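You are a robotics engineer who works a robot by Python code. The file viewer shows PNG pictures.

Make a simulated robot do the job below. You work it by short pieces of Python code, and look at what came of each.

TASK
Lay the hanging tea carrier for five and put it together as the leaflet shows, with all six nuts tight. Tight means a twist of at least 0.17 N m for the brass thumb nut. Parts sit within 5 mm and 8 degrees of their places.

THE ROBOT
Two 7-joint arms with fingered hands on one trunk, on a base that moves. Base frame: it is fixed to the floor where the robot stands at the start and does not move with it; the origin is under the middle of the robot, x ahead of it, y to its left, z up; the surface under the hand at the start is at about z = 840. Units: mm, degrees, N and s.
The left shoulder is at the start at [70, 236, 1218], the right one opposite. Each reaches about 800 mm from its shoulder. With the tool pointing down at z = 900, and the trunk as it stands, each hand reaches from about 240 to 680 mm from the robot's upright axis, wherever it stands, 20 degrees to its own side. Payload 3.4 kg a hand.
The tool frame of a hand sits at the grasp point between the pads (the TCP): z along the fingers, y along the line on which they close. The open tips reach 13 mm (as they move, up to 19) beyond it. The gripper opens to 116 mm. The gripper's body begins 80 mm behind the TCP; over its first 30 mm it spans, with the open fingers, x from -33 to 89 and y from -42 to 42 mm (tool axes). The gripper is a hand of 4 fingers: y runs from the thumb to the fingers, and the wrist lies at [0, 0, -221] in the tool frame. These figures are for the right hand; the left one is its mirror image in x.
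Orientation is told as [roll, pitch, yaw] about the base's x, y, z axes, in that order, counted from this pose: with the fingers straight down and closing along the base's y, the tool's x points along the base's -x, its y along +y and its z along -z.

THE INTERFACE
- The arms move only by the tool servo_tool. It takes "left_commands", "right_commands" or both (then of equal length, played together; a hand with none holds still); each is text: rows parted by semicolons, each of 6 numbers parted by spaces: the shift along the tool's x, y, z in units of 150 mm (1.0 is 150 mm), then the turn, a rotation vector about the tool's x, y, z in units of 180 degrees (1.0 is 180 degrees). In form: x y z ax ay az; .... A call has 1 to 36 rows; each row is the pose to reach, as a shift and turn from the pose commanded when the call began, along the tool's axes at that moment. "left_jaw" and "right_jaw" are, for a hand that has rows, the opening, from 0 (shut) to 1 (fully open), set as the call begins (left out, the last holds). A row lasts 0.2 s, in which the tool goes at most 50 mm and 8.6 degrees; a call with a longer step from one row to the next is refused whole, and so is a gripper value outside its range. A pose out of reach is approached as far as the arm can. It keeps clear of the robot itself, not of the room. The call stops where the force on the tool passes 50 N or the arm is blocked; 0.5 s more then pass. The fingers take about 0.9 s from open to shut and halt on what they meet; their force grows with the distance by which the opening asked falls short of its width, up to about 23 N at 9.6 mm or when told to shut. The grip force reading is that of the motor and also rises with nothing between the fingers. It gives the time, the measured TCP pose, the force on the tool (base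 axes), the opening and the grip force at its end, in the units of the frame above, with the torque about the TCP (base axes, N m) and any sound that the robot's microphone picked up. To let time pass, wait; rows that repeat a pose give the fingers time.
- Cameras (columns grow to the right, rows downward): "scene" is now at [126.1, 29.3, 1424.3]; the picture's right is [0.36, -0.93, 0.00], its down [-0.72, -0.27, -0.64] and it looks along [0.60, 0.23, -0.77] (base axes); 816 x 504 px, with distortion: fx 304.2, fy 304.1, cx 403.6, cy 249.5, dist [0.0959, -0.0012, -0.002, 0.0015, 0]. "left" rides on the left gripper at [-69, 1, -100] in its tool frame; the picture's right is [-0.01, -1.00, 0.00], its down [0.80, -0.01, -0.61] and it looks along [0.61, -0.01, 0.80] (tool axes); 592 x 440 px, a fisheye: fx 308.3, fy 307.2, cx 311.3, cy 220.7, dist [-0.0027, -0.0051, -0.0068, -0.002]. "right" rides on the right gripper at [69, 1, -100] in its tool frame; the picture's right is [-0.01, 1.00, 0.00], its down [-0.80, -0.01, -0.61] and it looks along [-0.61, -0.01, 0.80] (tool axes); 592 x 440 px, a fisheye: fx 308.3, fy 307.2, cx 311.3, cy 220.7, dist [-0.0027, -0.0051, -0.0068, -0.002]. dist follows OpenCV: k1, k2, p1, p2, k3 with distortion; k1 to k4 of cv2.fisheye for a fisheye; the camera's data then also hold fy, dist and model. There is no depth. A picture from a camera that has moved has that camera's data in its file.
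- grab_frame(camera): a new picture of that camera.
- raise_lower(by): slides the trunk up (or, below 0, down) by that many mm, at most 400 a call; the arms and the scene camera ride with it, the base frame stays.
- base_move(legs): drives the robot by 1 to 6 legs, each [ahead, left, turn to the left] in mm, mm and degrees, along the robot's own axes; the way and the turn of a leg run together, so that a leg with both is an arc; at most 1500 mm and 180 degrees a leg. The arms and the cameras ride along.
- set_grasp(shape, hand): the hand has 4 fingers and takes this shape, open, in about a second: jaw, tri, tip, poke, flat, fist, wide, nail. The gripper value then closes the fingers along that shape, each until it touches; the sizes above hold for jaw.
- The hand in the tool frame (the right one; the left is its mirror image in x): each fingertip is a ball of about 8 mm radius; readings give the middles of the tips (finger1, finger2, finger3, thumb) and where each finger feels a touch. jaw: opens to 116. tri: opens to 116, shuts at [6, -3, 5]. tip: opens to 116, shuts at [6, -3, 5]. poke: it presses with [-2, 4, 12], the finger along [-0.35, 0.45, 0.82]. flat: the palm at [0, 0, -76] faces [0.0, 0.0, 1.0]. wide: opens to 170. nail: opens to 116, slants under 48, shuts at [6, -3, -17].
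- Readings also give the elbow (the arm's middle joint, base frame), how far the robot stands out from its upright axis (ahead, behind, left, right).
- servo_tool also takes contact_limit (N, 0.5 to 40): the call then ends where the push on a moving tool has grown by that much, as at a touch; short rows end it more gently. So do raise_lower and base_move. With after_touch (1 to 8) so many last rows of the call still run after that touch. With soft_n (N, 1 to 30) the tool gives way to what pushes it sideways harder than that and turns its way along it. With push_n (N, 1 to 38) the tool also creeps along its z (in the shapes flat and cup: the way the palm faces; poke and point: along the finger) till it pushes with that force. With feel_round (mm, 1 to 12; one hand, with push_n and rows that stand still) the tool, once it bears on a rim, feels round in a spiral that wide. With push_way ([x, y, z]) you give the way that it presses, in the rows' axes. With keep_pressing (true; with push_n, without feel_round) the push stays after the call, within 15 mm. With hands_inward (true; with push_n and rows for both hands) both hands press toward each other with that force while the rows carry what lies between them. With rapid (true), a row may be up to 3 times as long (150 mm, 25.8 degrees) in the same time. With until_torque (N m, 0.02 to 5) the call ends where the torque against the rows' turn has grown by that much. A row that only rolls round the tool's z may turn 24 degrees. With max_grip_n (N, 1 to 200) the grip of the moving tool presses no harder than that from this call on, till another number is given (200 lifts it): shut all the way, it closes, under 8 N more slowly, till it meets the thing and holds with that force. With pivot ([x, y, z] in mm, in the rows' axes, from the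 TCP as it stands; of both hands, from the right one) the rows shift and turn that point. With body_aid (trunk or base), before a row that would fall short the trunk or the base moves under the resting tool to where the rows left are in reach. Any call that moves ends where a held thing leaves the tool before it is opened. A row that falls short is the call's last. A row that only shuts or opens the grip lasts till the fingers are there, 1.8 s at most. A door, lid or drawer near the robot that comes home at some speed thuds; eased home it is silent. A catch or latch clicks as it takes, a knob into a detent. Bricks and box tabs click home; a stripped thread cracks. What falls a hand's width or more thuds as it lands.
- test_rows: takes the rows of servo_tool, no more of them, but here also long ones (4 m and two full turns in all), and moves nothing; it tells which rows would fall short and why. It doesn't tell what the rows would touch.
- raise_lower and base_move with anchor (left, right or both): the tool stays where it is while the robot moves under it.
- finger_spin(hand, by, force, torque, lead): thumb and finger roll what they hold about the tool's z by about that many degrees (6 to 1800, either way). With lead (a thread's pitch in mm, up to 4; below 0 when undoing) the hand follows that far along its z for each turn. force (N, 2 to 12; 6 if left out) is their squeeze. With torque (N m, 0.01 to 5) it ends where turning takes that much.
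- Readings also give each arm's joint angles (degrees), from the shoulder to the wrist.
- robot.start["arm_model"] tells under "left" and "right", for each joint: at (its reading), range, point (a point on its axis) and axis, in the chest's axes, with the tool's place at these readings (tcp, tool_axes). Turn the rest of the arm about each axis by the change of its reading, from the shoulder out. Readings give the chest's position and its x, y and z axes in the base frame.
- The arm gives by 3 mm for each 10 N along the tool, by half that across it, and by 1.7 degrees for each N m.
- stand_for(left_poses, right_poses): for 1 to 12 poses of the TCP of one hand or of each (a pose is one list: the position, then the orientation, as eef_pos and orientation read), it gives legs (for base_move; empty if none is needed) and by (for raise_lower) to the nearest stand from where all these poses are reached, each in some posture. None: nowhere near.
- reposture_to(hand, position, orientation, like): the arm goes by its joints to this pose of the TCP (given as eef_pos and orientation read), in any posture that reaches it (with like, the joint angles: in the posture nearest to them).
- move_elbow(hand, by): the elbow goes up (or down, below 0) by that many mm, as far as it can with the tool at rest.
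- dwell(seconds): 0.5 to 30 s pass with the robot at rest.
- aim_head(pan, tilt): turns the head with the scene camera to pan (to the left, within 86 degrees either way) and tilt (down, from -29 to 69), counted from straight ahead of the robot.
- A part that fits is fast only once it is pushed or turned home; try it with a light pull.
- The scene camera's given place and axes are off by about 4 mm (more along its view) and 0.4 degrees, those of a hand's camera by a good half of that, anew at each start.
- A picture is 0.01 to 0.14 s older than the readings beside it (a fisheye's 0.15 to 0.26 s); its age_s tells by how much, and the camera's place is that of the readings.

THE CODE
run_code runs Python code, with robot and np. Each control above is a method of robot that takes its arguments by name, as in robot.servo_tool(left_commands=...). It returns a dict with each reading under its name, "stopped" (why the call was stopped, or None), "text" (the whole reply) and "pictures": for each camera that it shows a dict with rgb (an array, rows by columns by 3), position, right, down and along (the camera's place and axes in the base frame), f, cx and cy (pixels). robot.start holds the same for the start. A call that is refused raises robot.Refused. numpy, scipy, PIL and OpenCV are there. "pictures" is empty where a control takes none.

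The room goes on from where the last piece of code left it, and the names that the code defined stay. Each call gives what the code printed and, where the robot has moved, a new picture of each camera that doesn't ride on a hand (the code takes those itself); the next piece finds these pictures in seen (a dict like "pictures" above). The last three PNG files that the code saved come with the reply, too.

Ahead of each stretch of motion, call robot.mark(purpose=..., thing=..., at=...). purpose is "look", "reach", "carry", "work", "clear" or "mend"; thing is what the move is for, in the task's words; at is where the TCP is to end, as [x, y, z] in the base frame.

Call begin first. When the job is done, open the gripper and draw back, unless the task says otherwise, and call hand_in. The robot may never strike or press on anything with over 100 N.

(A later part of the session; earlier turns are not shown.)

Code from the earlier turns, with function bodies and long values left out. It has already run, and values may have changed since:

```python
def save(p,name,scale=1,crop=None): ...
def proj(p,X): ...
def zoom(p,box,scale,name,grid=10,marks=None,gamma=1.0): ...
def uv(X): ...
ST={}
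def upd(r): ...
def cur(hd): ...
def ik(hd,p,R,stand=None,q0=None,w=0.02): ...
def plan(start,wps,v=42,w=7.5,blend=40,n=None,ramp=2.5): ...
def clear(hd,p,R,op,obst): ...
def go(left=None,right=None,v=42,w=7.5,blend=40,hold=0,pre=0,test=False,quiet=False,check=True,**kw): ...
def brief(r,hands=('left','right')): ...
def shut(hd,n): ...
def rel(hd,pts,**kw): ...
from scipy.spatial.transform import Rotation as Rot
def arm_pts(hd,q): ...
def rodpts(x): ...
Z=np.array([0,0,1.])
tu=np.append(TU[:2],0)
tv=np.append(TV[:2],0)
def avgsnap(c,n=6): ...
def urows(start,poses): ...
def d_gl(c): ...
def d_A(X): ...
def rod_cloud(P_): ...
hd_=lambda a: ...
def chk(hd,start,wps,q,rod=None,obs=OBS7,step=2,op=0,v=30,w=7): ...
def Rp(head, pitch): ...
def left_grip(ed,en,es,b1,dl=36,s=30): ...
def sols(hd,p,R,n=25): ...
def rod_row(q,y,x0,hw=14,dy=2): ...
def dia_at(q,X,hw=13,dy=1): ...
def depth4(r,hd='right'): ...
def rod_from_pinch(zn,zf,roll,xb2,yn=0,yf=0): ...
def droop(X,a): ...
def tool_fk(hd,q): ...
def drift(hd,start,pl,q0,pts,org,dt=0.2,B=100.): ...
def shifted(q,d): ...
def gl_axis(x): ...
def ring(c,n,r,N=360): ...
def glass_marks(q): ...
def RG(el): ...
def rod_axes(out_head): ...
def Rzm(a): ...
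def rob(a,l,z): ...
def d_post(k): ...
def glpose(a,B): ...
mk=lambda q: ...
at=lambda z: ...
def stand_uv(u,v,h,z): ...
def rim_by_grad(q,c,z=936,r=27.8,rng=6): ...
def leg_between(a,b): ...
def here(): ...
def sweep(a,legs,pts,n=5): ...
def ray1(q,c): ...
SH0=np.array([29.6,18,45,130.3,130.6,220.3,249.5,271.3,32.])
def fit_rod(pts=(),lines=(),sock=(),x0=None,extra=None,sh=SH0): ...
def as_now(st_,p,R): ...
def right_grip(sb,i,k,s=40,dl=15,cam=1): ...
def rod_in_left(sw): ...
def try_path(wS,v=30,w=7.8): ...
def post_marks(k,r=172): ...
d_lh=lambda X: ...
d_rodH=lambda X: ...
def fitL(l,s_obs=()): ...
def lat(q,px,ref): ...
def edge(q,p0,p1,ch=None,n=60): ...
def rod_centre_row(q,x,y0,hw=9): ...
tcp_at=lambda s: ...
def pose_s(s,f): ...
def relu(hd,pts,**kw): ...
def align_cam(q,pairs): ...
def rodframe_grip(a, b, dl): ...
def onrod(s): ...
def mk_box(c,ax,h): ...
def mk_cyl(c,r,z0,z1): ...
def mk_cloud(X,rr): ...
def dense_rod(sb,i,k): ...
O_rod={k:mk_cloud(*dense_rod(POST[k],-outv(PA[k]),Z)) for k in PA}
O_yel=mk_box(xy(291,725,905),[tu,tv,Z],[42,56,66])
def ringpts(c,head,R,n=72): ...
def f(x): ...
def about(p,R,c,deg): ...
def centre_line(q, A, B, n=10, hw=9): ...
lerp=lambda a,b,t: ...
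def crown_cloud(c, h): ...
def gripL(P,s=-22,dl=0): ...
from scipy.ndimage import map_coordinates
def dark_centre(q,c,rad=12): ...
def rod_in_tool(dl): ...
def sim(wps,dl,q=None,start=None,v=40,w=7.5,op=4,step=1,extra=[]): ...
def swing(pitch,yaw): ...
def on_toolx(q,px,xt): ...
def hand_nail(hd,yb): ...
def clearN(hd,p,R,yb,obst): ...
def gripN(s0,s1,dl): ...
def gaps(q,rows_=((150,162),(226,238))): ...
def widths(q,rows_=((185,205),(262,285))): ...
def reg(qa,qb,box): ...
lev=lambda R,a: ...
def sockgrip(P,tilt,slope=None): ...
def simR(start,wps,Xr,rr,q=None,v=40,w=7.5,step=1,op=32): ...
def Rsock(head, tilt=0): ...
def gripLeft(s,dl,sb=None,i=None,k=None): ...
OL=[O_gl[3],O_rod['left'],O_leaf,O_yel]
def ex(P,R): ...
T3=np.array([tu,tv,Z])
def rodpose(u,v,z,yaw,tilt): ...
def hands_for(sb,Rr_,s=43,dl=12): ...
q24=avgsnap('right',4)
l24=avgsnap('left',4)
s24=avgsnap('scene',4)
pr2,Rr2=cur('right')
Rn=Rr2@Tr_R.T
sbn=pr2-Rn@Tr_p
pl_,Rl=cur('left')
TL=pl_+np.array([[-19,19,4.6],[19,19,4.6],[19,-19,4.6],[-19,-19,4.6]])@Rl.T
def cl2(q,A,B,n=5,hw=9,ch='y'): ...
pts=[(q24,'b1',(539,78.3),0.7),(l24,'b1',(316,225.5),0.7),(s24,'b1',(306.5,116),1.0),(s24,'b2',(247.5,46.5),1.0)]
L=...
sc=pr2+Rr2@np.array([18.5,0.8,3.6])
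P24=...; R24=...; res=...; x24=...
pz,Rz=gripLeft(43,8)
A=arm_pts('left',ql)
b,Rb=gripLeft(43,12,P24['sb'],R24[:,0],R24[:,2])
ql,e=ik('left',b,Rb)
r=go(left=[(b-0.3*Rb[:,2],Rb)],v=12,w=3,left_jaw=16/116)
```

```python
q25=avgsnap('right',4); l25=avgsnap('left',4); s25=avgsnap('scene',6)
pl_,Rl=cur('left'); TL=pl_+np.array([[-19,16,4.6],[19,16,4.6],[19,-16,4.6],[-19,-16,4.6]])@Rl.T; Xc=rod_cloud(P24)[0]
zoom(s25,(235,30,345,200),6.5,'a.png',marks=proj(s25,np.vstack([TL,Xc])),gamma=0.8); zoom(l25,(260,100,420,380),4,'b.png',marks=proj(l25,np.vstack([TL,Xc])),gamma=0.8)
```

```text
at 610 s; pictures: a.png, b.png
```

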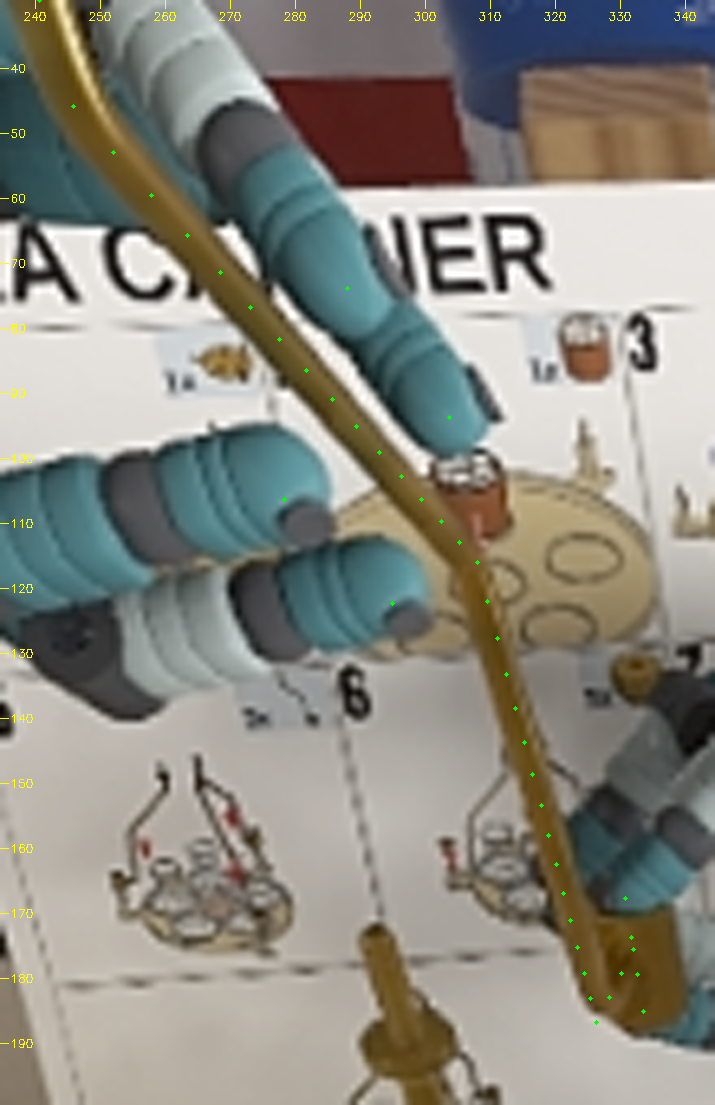

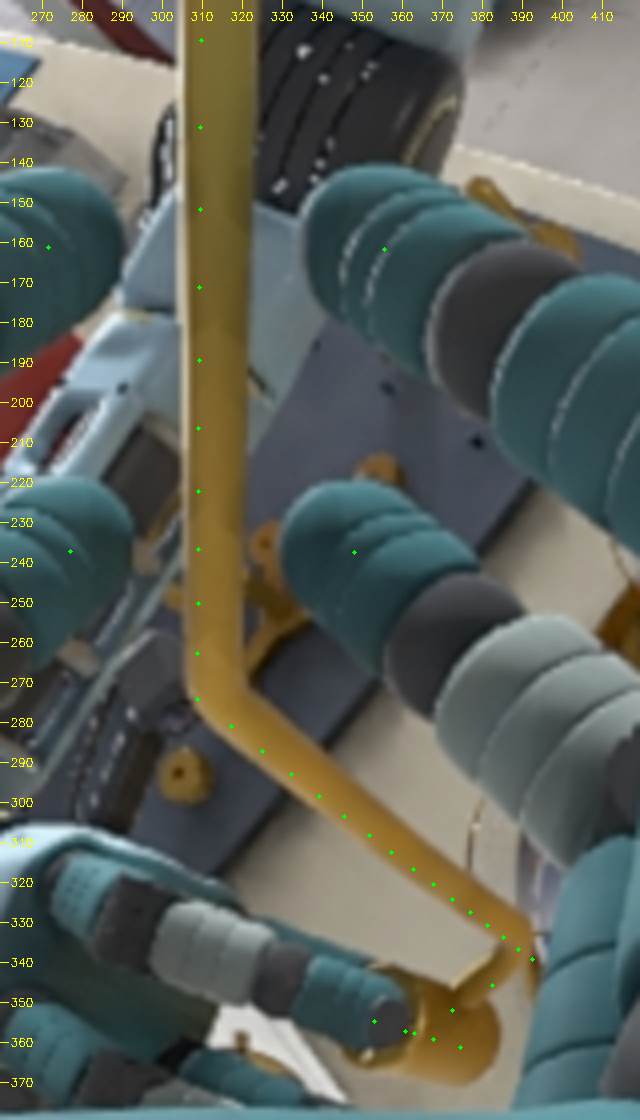

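```python
r=shut('left',14); print(r.get('left_touch'))
def tz(r,hd):
    C=r.get(hd+'_touch'); T=np.array(r[hd+'_fingertips'])
    return [None if not C or C[i] is None or C[j] is None else round((C[i][2]+C[j][2])/2,2) for i,j in((0,3),(1,2))],round(float(T[:,2].mean()),2)
print('touch z near,far ; ball z',tz(r,'left'))
```

```text
left pos [464.8, 558.9, 1166.9] rpy [74.2, -46.8, 173.4] F [-0.2, 0.9, 0.0] T [-0.05, -0.02, -0.04] w 1.4 gf 14.2 q [87, 4, -42, 37, 133, -108, -20]
  t 611.2 chest z 1097.2 ['left_touch: [[-18.5, 5.3, 5.6], [17.5, 4.0, 5.8], [18.7, -3.0, 5.6], [-18.1, -2.8, 5.7]]', 'right_touch: [[17.9, 16.2, 3.5], -, -, [18.1, -13.9, 2.6]]']
  tips [[-18.7, 9.8, 4.8], [19.0, 8.6, 5.8], [19.0, -7.8, 5.0], [-18.8, -6.6, 4.8]]
[[-18.5, 5.3, 5.6], [17.5, 4.0, 5.8], [18.7, -3.0, 5.6], [-18.1, -2.8, 5.7]]
touch z near,far ; ball z ([5.65, 5.7], 5.1)
at 611 s; pictures: scene
```

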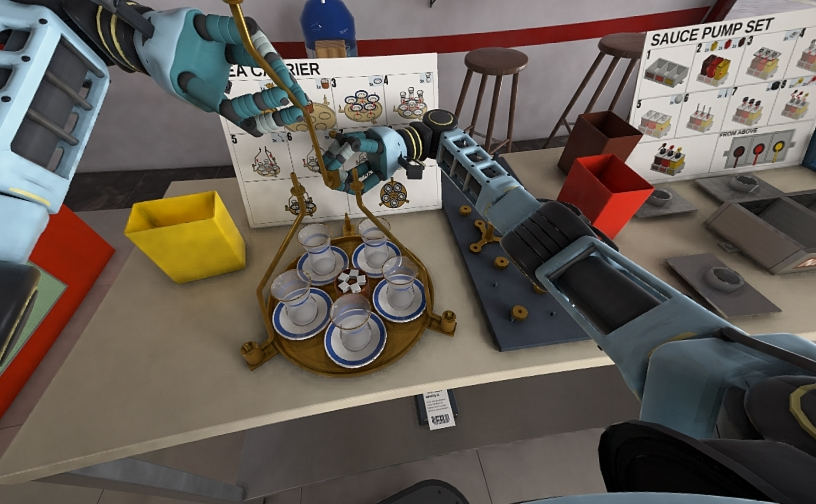

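```python
q26=avgsnap('right',4); l26=avgsnap('left',4); s26=avgsnap('scene',6)
pl_,Rl=cur('left'); TL=pl_+np.array([[-19,10.5,4],[19,10.5,4],[19,-10.5,4],[-19,-10.5,4]])@Rl.T
zoom(s26,(235,30,345,200),6.5,'a.png',marks=proj(s26,np.vstack([TL,Xc])),gamma=0.8); zoom(l26,(260,100,420,380),4,'b.png',marks=proj(l26,np.vstack([TL,Xc])),gamma=0.8)
```

```text
at 611 s; pictures: a.png, b.png
```

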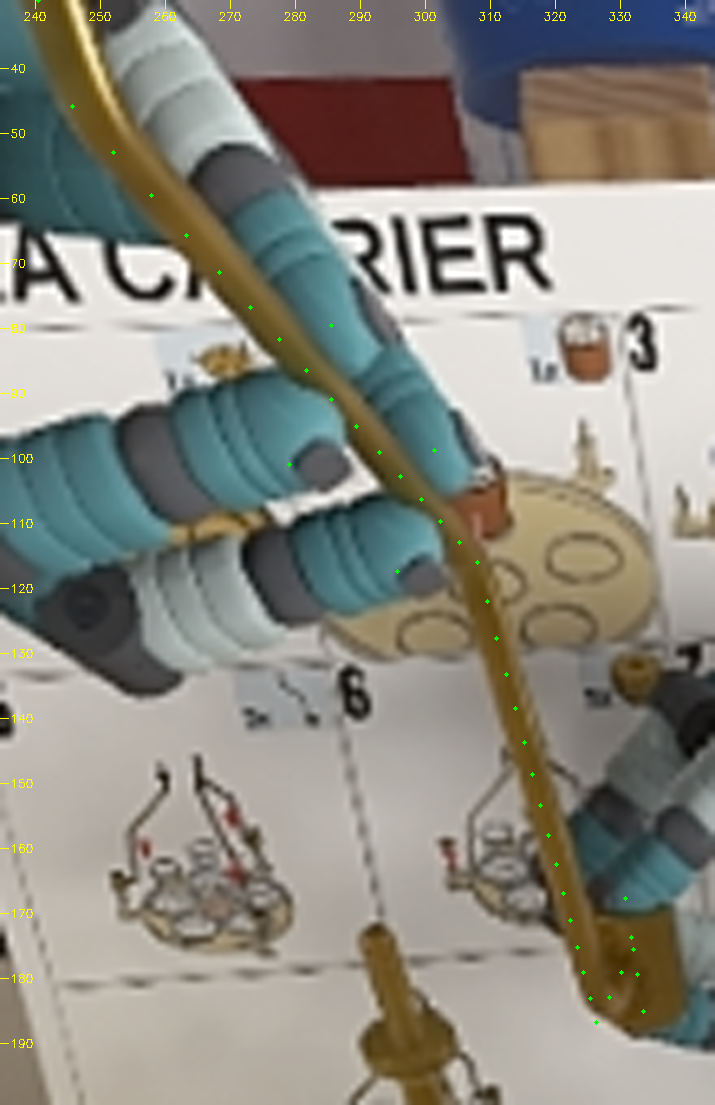

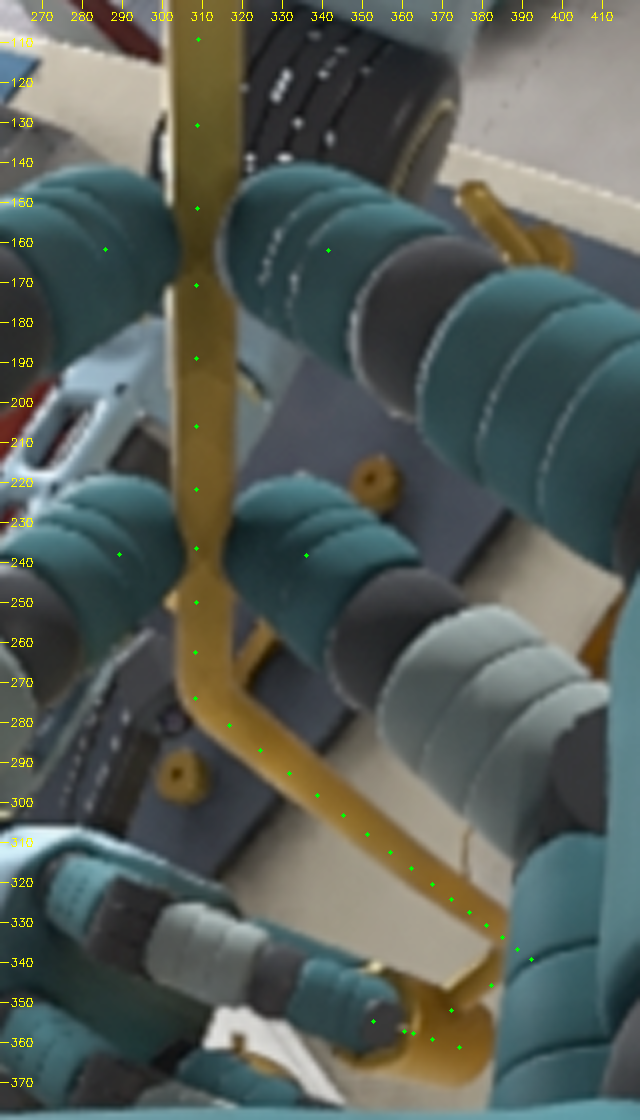

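```python
pa,Ra_=cur('left')
r=rel('left',[(0,0,0),(0,0,0.7)],left_jaw=9/116)
r=shut('left',14); print(r.get('left_touch')); print('touch z near,far ; ball z',tz(r,'left'),np.round(Ra_.T@(cur('left')[0]-pa),2))
```

```text
left pos [466.5, 558.1, 1167.3] rpy [74.0, -47.0, 173.5] F [0.6, 0.5, -0.1] T [0.0, 0.02, 0.0] w 8.4 gf 0.2 q [87, 4, -42, 38, 133, -108, -20]
  t 613.1 chest z 1097.2 ['right_touch: [[18.8, 16.0, 4.3], -, -, [17.8, -14.1, 4.0]]']
left pos [466.4, 558.1, 1167.1] rpy [74.1, -47.0, 173.4] F [0.6, -0.5, 1.0] T [0.0, -0.02, -0.02] w 1.0 gf 14.0 q [87, 4, -42, 38, 133, -107, -20]
  t 614.2 chest z 1097.2 ['right_touch: [[19.7, 16.6, 3.9], -, -, [16.3, -13.5, 9.8]]']
  tips [[-19.5, 4.6, 3.2], [18.0, 2.2, 2.3], [19.2, -2.9, 1.6], [-19.7, -5.3, 3.5]]
None
touch z near,far ; ball z ([None, None], 2.65) [1.  1.5 0.2]
at 614 s; pictures: scene
```

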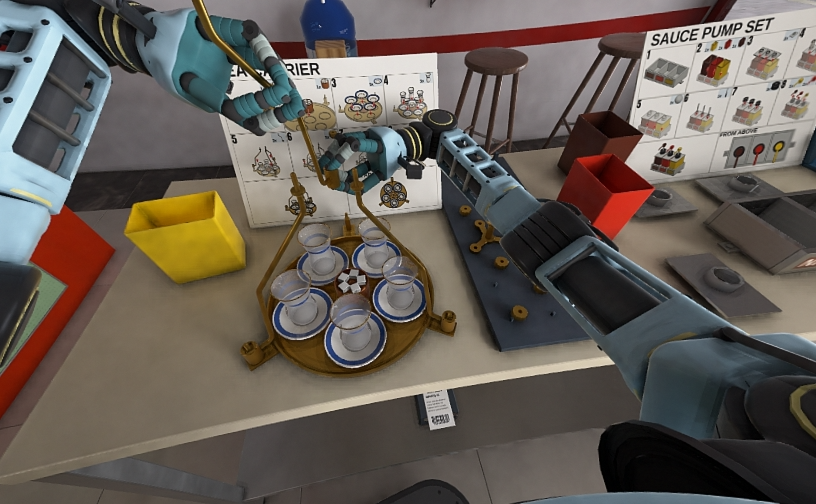

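```python
q27=avgsnap('right',4); l27=avgsnap('left',4); s27=avgsnap('scene',6)
pl_,Rl=cur('left'); TL=pl_+np.array([[-19,10.5,4],[19,10.5,4],[19,-10.5,4],[-19,-10.5,4]])@Rl.T
zoom(s27,(235,30,345,200),6.5,'a.png',marks=proj(s27,np.vstack([TL,Xc])),gamma=0.8); zoom(l27,(260,100,420,380),4,'b.png',marks=proj(l27,np.vstack([TL,Xc])),gamma=0.8)
```

```text
at 614 s; pictures: a.png, b.png
```

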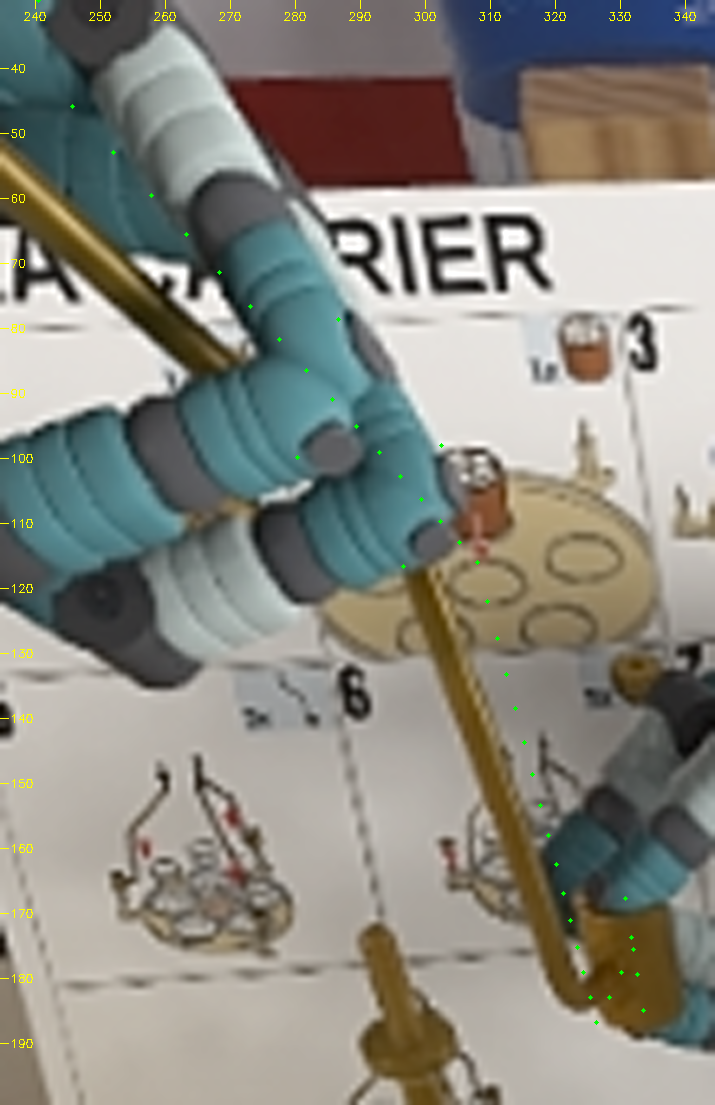

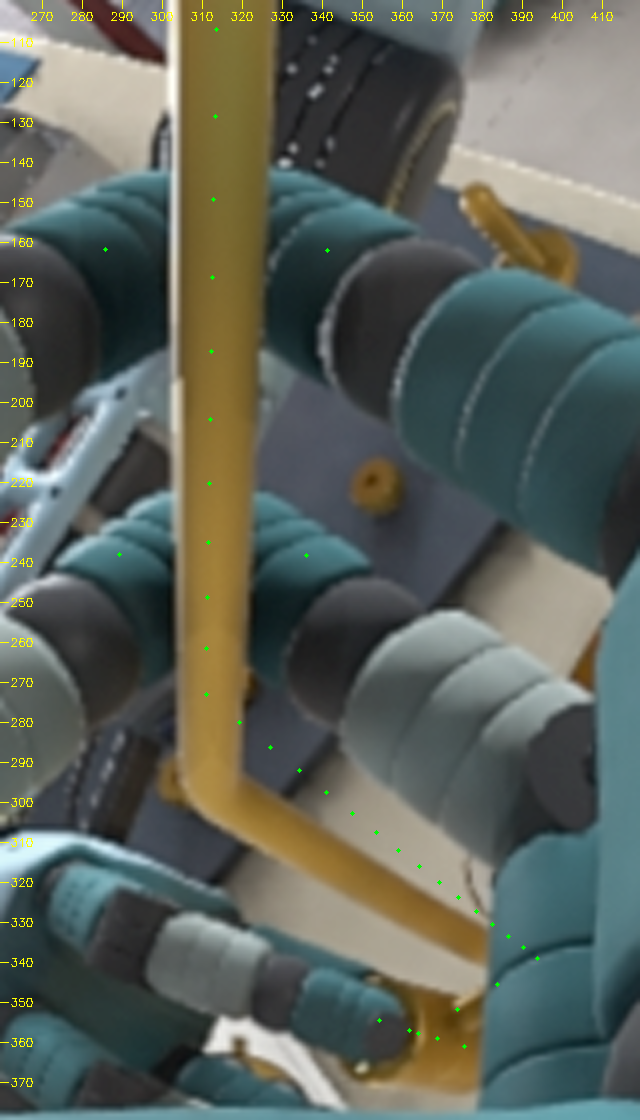

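```python
zoom(q27,(200,0,592,260),3,'a.png',gamma=0.8,grid=20); zoom(q26,(200,0,592,260),3,'b.png',gamma=0.8,grid=20); save(s27,'c.png',1.5); print(ST['right_fingertips'],ST['right_finger_force'],ST['right_ft_force'],ST['right_wrist_torque'],ST['left_ft_force'])
```

```text
[[19.4, 15.8, 4.4], [-19.6, 2.5, 3.9], [-18.9, -7.0, 3.9], [19.4, -13.5, 2.7]] 15.7 [-0.6, 0.7, -1.0] [-0.13, -0.08, -0.04] [0.6, -0.5, 1.0]
at 614 s; pictures: a.png, b.png, c.png
```

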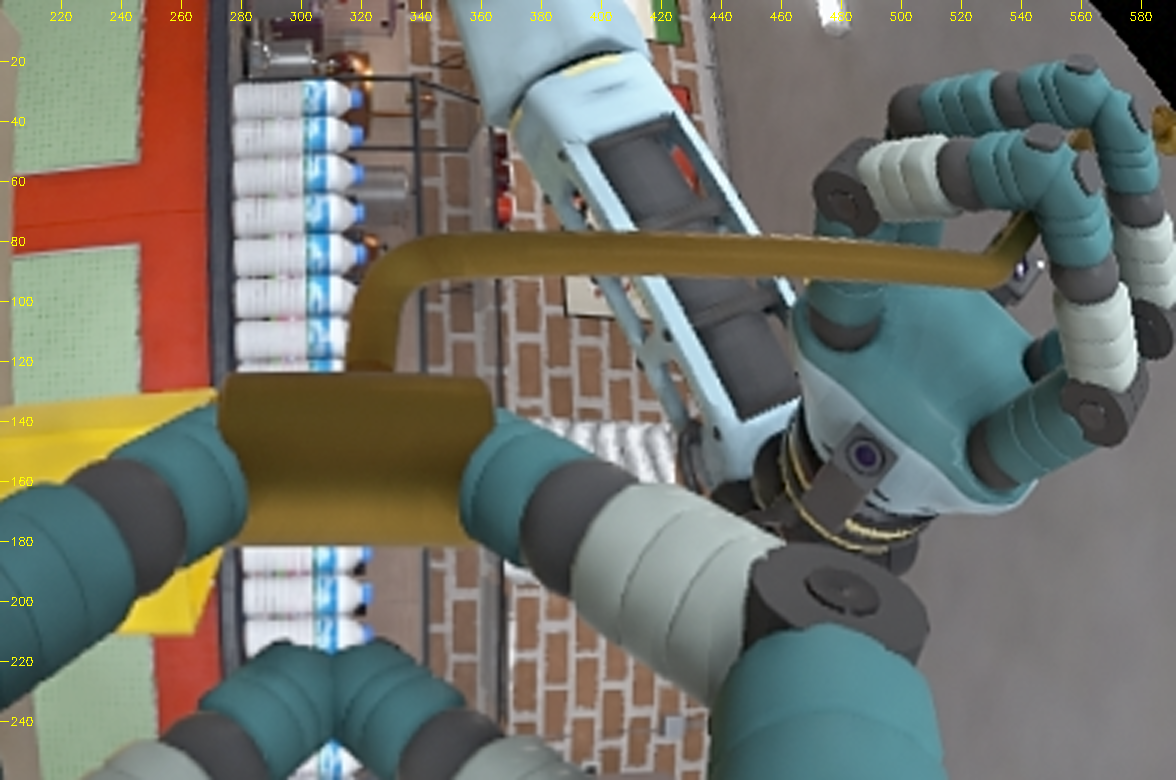

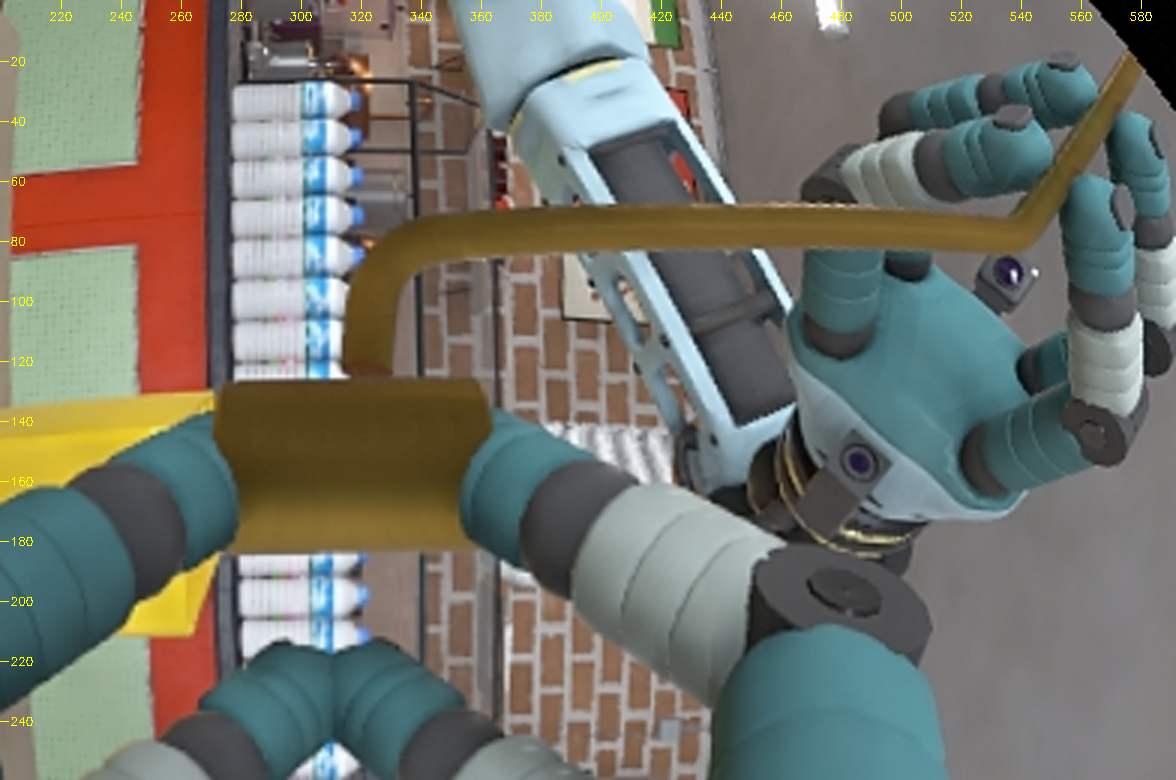

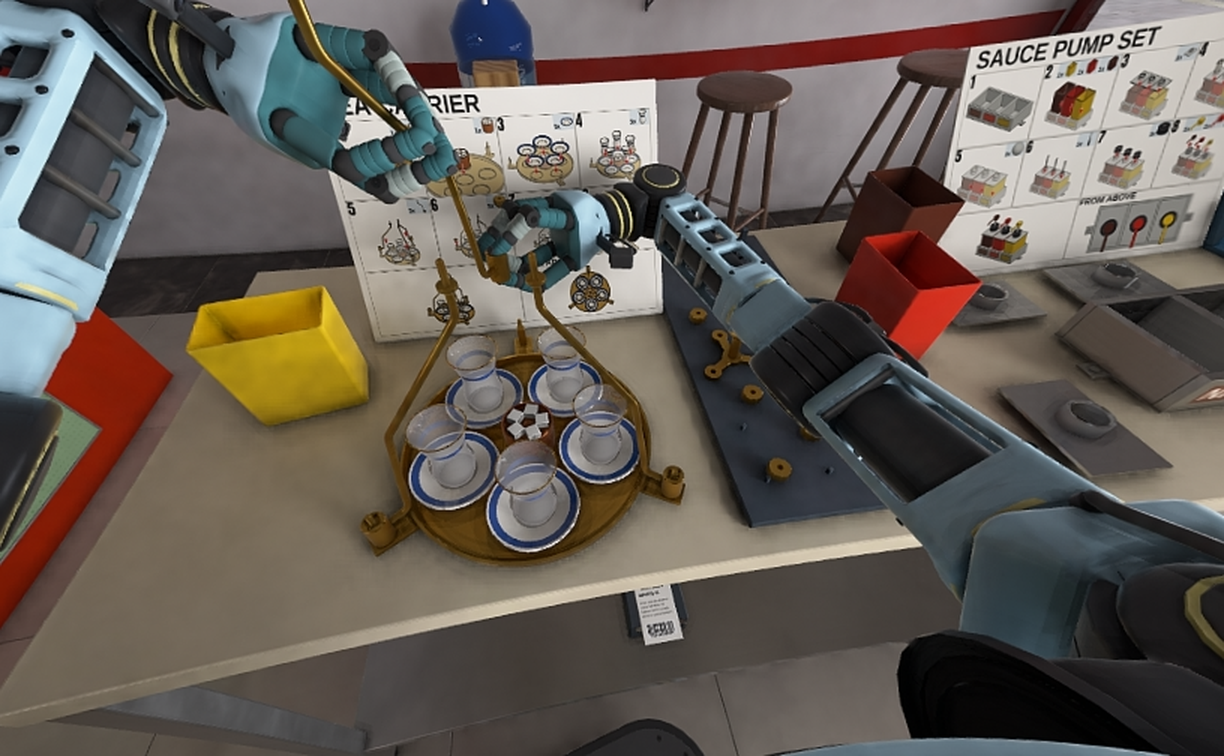

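```python
pr2,Rr2=cur('right'); sc=pr2+Rr2@np.array([19,0.8,4.5])
pts=[(q27,'b1',(532.5,90.5),0.7),(l27,'b1',(311.5,297),0.7),(s27,'b2',(211,38.5),2.0)]
L=[(q27,('f1','b1'),(360,84.5),0.4),(q27,('f1','b1'),(470,85),0.4),(q27,('sb','st'),(285,153),0.4),(q27,('sb','st'),(355,153.5),0.4),
   (l27,('b1','b2'),(314.7,140),0.3),(l27,('b1','b2'),(312.7,250),0.3),(l27,('f1','b1'),(360,325.5),0.5),
   (s27,('b1','b2'),(250,67.5),0.5),(s27,('f1','b1'),(311,150),0.5),(s27,('f1','b1'),(301,120),0.5)]
x27,P27,R27,res=fit_rod(pts,L,x0=x24,extra=lambda P,R:list(((P['sb']+P['st'])/2-sc)/1.5)); print(np.round(res,1))
print(np.round(T3@R27,3).tolist(),np.degrees(np.arctan2(R27[:,0]@tv,R27[:,0]@tu)),np.round(uv(P27['sb']),1))
pl_,Rl=cur('left'); dg=lambda P,s:P['b1']+s*(P['b2']-P['b1'])/np.linalg.norm(P['b2']-P['b1'])
print([np.round(Rl.T@(dg(P27,s)-pl_),1) for s in(24,62)])
print('right heading',np.degrees(np.arctan2(Rr2[:,2]@tv,Rr2[:,2]@tu)),np.round(T3@Rr2,3).tolist())
```

```text
[-0.5  3.6 -4.1 -1.1 -2.1  1.4  0.8 -1.1  1.  -1.7 -0.8  0.5  0.4 -0.3  1.6 -2.4  1.  -1.7  0.3 -0.5  1.9  1.6]
[[-0.929, -0.368, 0.028], [0.369, -0.929, 0.02], [0.019, 0.029, 0.999]] 158.3482486873044 [ 279.2  466.3 1007.2]
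[array([ 18.6,   0.7, -11. ]), array([-19.2,   0.2, -14.8])]
right heading 114.6923196700716 [[-0.908, 0.014, -0.418], [-0.418, -0.015, 0.908], [0.007, 1.0, 0.019]]
at 614 s; pictures: none, as the robot has not moved
```

```python
robot.mark(purpose='mend',thing='third rod (turn it back in the socket grip)',at=[float(v) for v in cur('left')[0]])
b,Rb=gripLeft(43,12,P27['sb'],R27[:,0],R27[:,2]); pl_,Rl=cur('left'); print(np.round(Rl.T@(b-pl_),1))
back=pl_-33*Rl[:,2]
pl=[(pl_,Rl)]*2+plan((pl_,Rl),[(back,Rl)],v=12)
r=upd(robot.servo_tool(left_commands=urows((pl_,Rl),pl),right_commands='; '.join(['0 0 0 0 0 0']*len(pl)),left_jaw=18/116,max_grip_n=12)); brief(r); print(r['right_fingertips'])
```

```text
[  0.1   0.5 -17.3]
left pos [475.4, 586.1, 1173.7] rpy [74.3, -46.7, 173.6] F [-0.5, 0.5, 0.3] T [0.03, -0.04, -0.03] w 16.5 gf 0.1 q [100, 0, -69, 13, 157, -116, -32]
right pos [558.4, 552.6, 1019.9] rpy [91.3, 0.3, 33.1] F [0.5, 0.4, -1.9] T [-0.02, -0.06, 0.02] w 10.8 gf 12.2 q [65, 17, -36, 40, 131, -96, -83]
  t 617.1 chest z 1096.7 ['right_touch: [[18.8, 16.1, 5.4], -, -, [19.1, -14.0, 7.9]]']
[[19.4, 15.8, 4.4], [-19.0, 3.0, 4.4], [-18.9, -7.0, 3.9], [17.9, -13.4, 4.6]]
at 617 s; pictures: scene
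```

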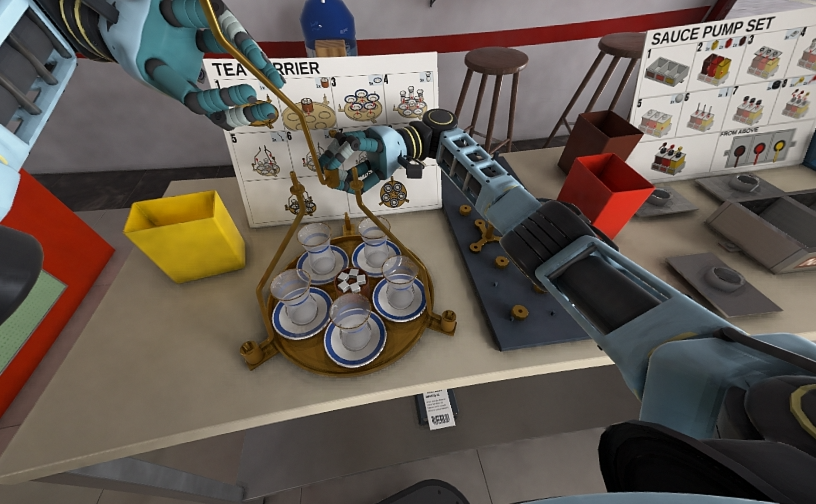

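```python
q28=avgsnap('right',3); l28=avgsnap('left',3); s28=avgsnap('scene',4); Xc=rod_cloud(P27)[0]
zoom(s28,(195,20,345,200),6,'a.png',marks=proj(s28,Xc),gamma=0.8); zoom(l28,(260,100,420,380),4,'b.png',marks=proj(l28,Xc),gamma=0.8); zoom(q28,(200,0,592,260),3,'c.png',gamma=0.8,grid=20,marks=proj(q28,Xc))
```

```text
at 617 s; pictures: a.png, b.png, c.png
```

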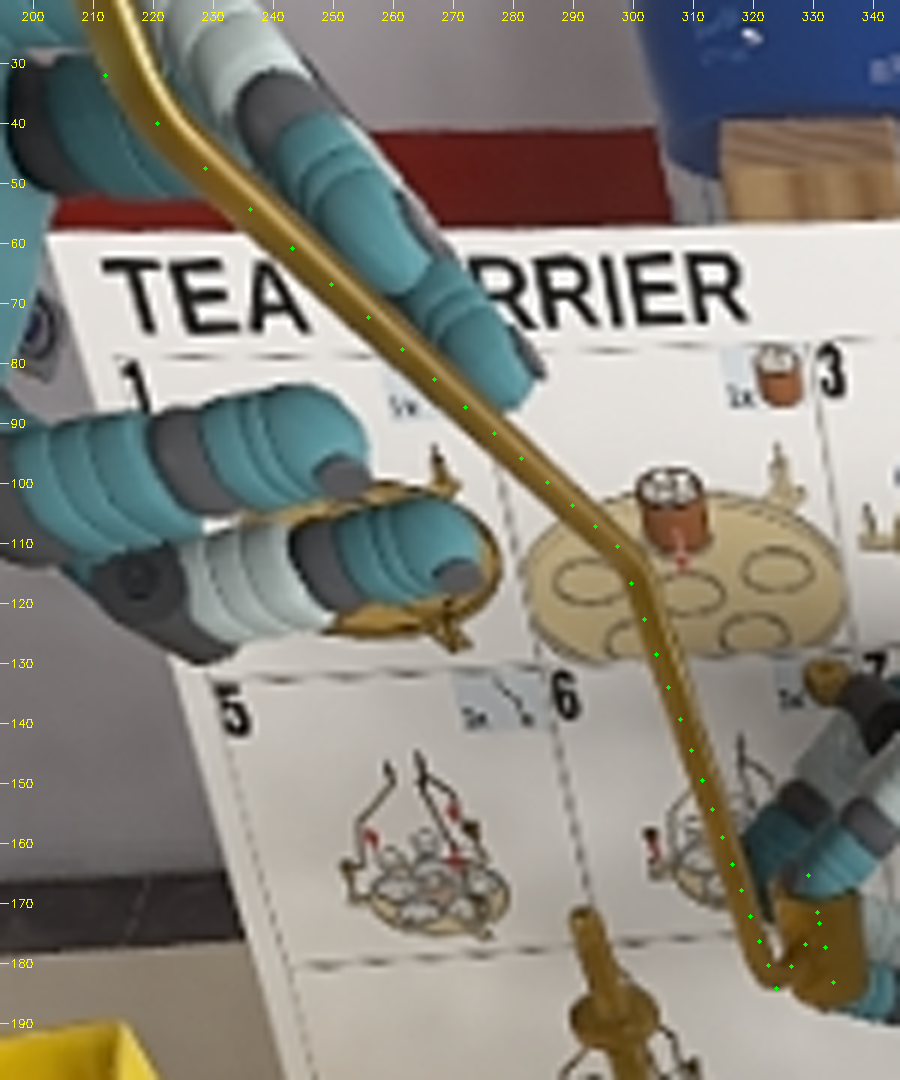

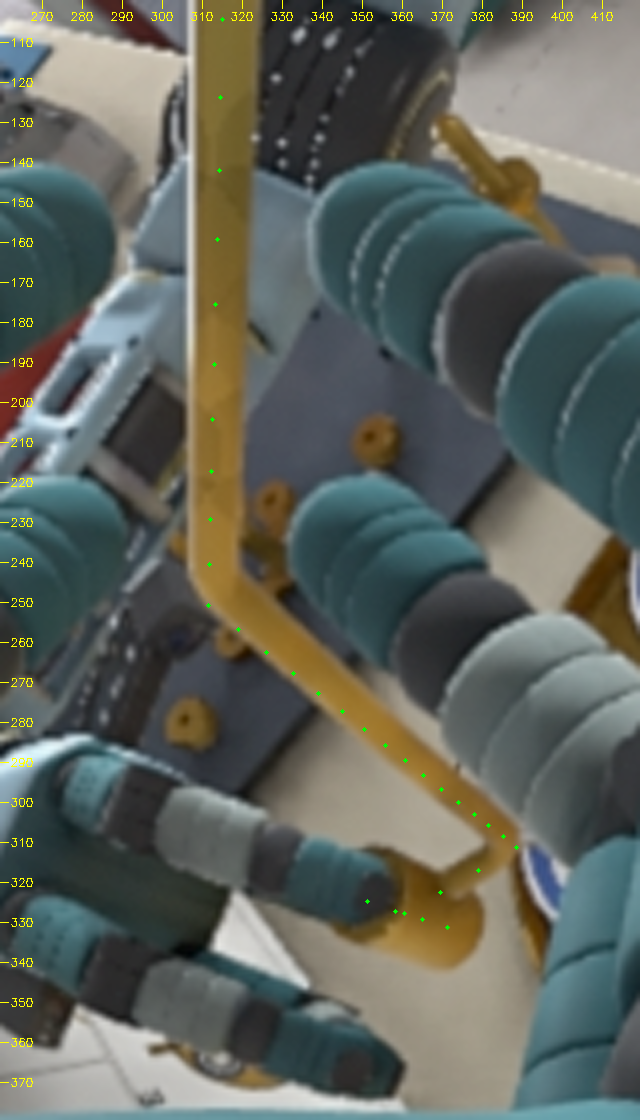

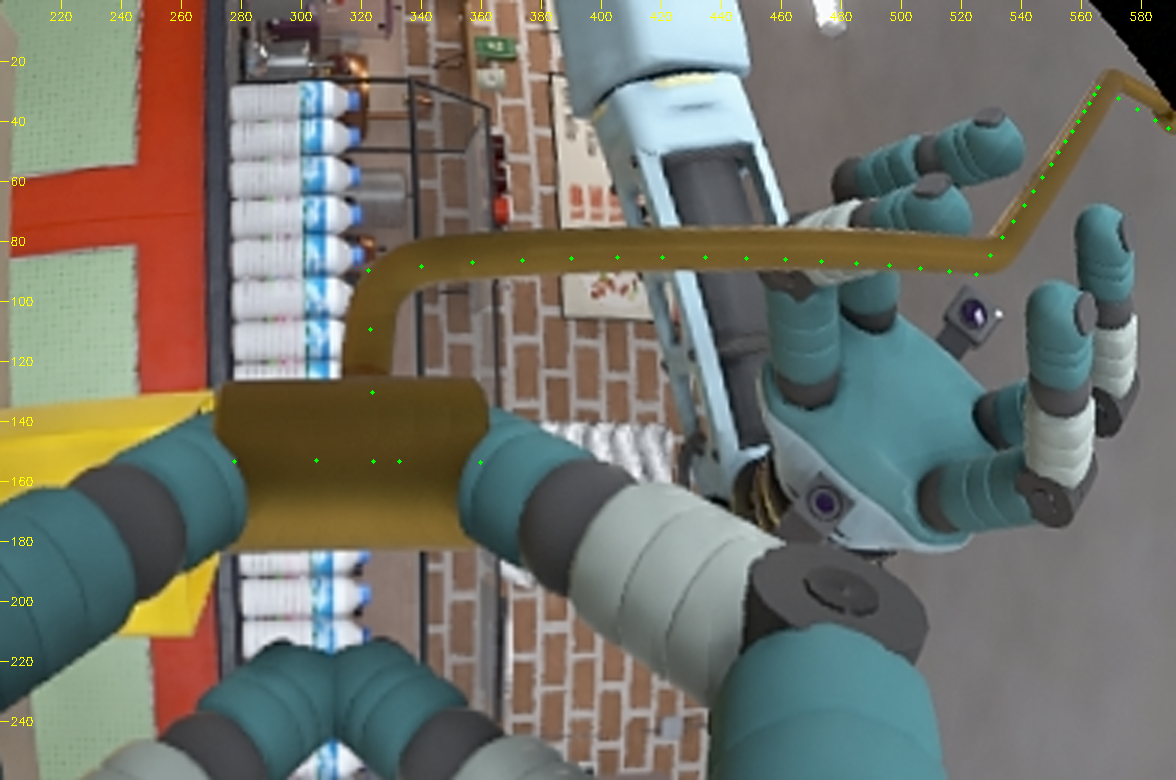

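```python
k27=R27[:,2]
def rodyaw(d):
    Q=Rot.from_rotvec(np.radians(d)*Z).as_matrix(); return P27['sb'],Q@R27
wp=[]
for d in(2,6,10,14,18):
    sb_,Rr_=rodyaw(d); b,Rb=gripLeft(43,12,sb_,Rr_[:,0],Rr_[:,2]); wp.append((b-10.4*Rb[:,2],Rb,1))
pl_,Rl=cur('left'); print([np.round(Rl.T@(w_[0]-pl_),1).tolist() for w_ in wp])
ql=ST['left_joint angles']
for w_ in wp: ql,e=ik('left',w_[0],w_[1],None,ql); print(np.round(ql),round(e,1),np.round(clear('left',w_[0],w_[1],0,[O_rod['left'],O_rod['right']])))
r=go(left=wp,v=2.6,w=2,pre=1,left_jaw=0.0,max_grip_n=12); print(r.get('left_touch'),r['right_fingertips'],r.get('right_touch'))
```

```text
[[1.5, 0.0, 5.0], [0.4, 0.2, 9.8], [-0.5, 0.6, 14.8], [-1.1, 1.3, 19.7], [-1.5, 2.3, 24.6]]
[  98.    1.  -73.   15.  164. -115.  -32.] 4.3 [ 72. 102.]
[  95.   10.  -73.   33.  164. -104.  -29.] 0.0 [68. 98.]
[ 93.  17. -72.  46. 164. -94. -27.] 0.0 [64. 94.]
[ 92.  22. -72.  56. 163. -86. -25.] 0.0 [60. 90.]
[ 91.  26. -72.  64. 162. -79. -23.] 0.0 [54. 86.]
left pos [468.9, 563.9, 1170.5] rpy [80.3, -47.6, -177.2] F [-0.4, 1.0, 0.2] T [-0.02, 0.01, -0.02] w 0.2 gf 12.3 q [82, 22, -54, 65, 146, -82, -15]
  t 621.8 chest z 1098.6 ['right_touch: [[17.1, 16.6, 6.8], -, -, [18.7, -14.9, 3.1]]']
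None [[18.1, 15.4, 3.3], [-19.0, 3.0, 4.4], [-18.9, -7.0, 3.9], [17.9, -13.4, 4.6]] [[17.1, 16.6, 6.8], None, None, [18.7, -14.9, 3.1]]
at 622 s; pictures: scene
```

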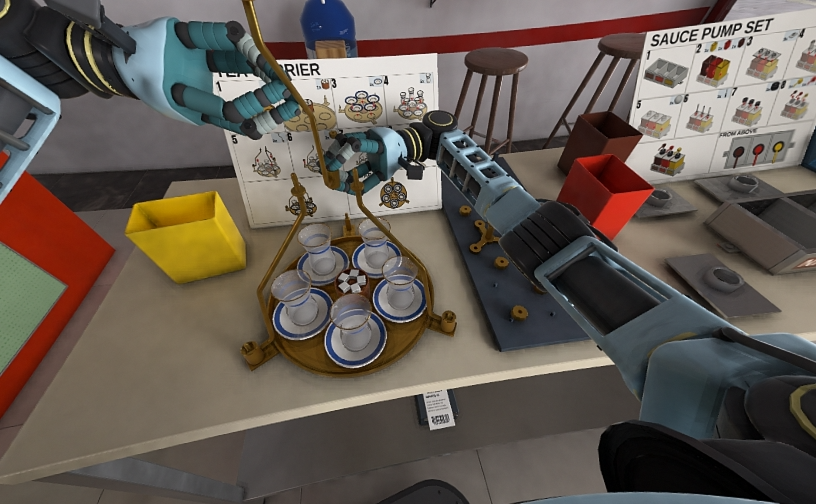

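```python
q29=avgsnap('right',3); l29=avgsnap('left',3); s29=avgsnap('scene',4); sb_,Rr_=rodyaw(17); P29,_=rodpts(np.r_[sb_,Rot.from_matrix(Rr_).as_rotvec(),SH0]); Xc=rod_cloud(P29)[0]
zoom(s29,(235,20,385,200),6,'a.png',marks=proj(s29,Xc),gamma=0.8); zoom(l29,(260,100,420,380),4,'b.png',marks=proj(l29,Xc),gamma=0.8); zoom(q29,(200,0,592,260),3,'c.png',gamma=0.8,grid=20,marks=proj(q29,Xc))
```

```text
at 622 s; pictures: a.png, b.png, c.png
```

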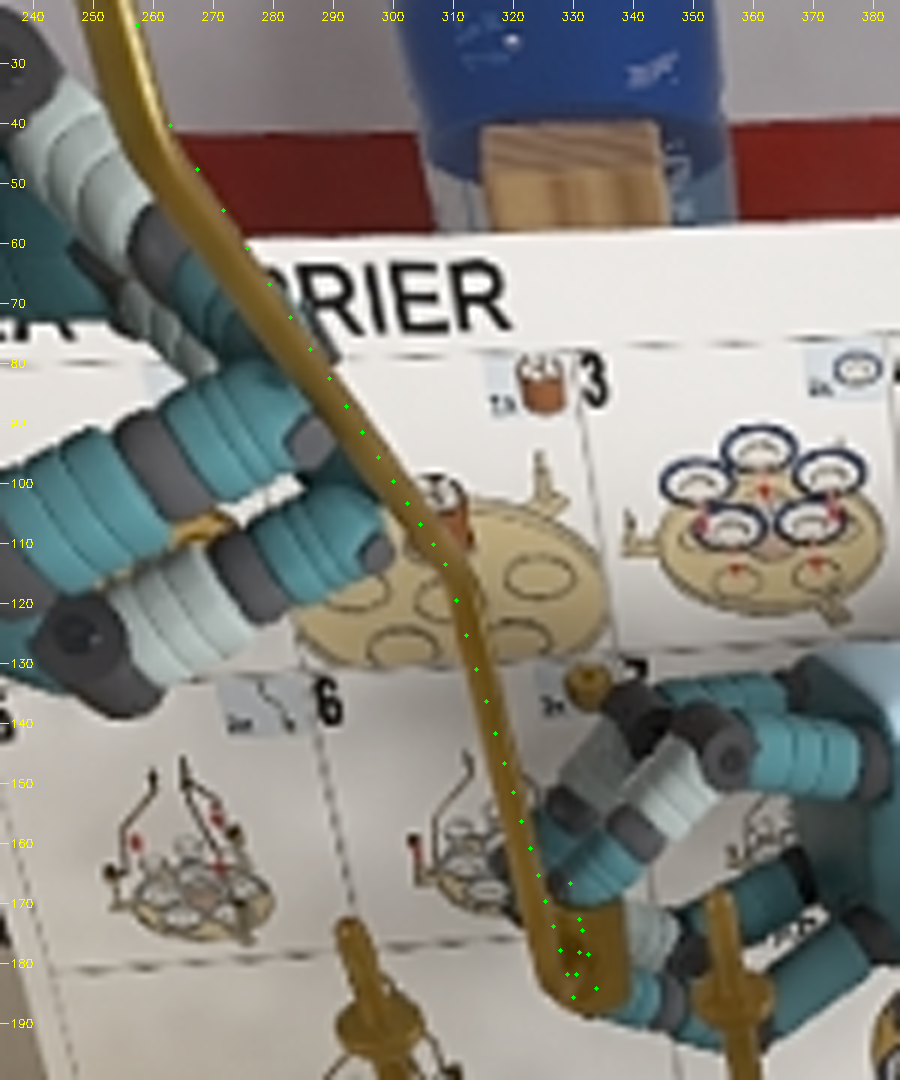

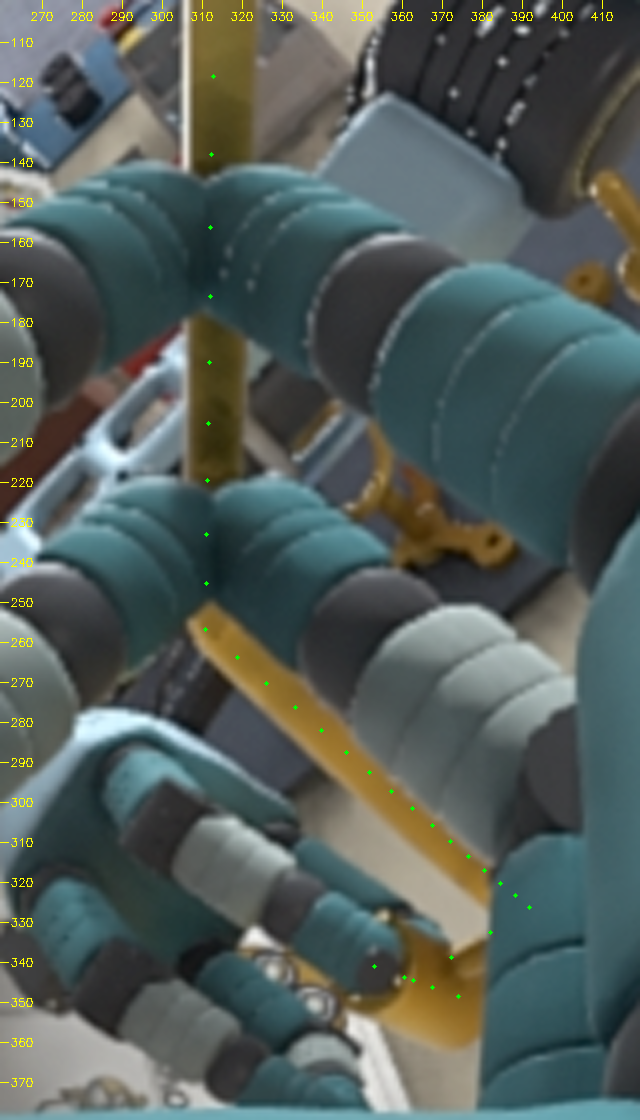

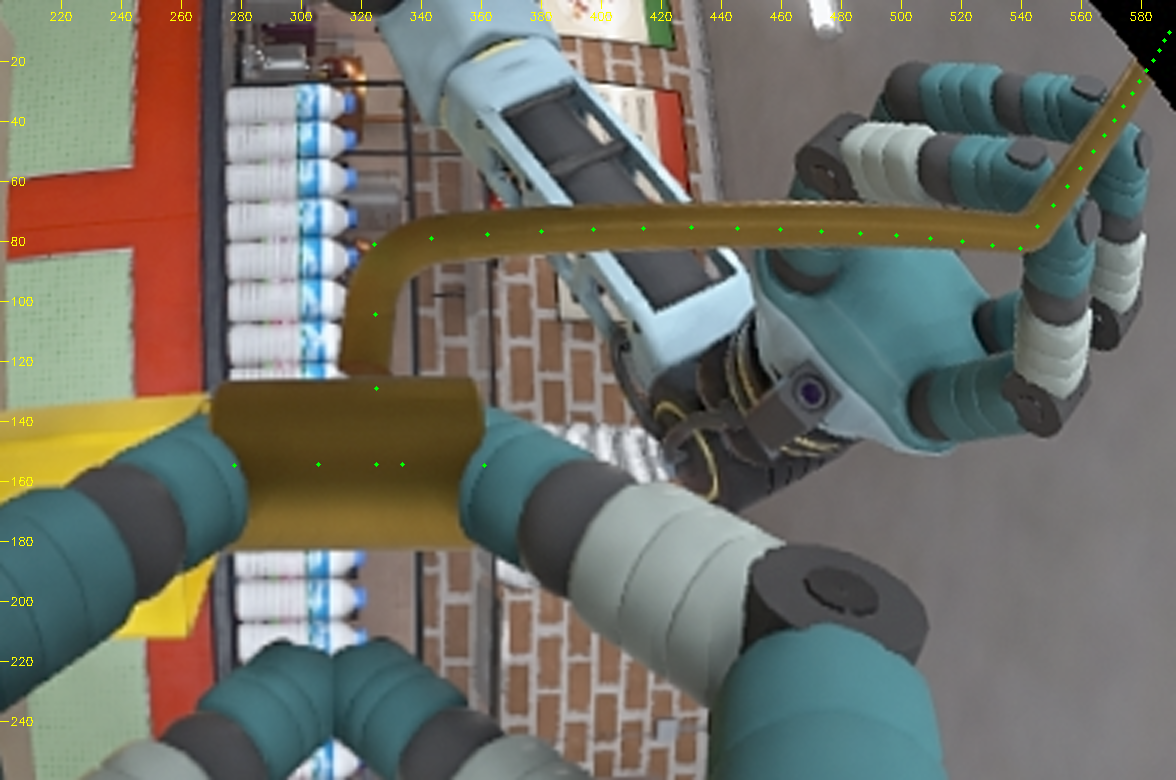

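```python
robot.mark(purpose='reach',thing='third rod (hand-over to the left hand)',at=[float(v) for v in cur('left')[0]])
r=rel('left',[(0,0,0),(0,0,0),(0,-0.3,3),(0,-0.5,7),(0,-0.5,8.3)],left_jaw=16/116); print(r['left_fingertips'])
```

```text
left pos [466.9, 553.7, 1169.8] rpy [80.3, -47.6, -177.2] F [-0.1, 0.9, 0.2] T [0.0, 0.02, 0.0] w 16.7 gf 0.1 q [81, 21, -53, 66, 144, -81, -14]
  t 623.9 chest z 1096.3 ['right_touch: [[16.6, 16.2, 5.0], -, -, [18.9, -14.6, 6.0]]']
[[-18.9, 15.8, 4.8], [18.5, 16.4, 4.6], [18.3, -15.5, 4.3], [-19.1, -15.8, 3.9]]
at 624 s; pictures: scene
```

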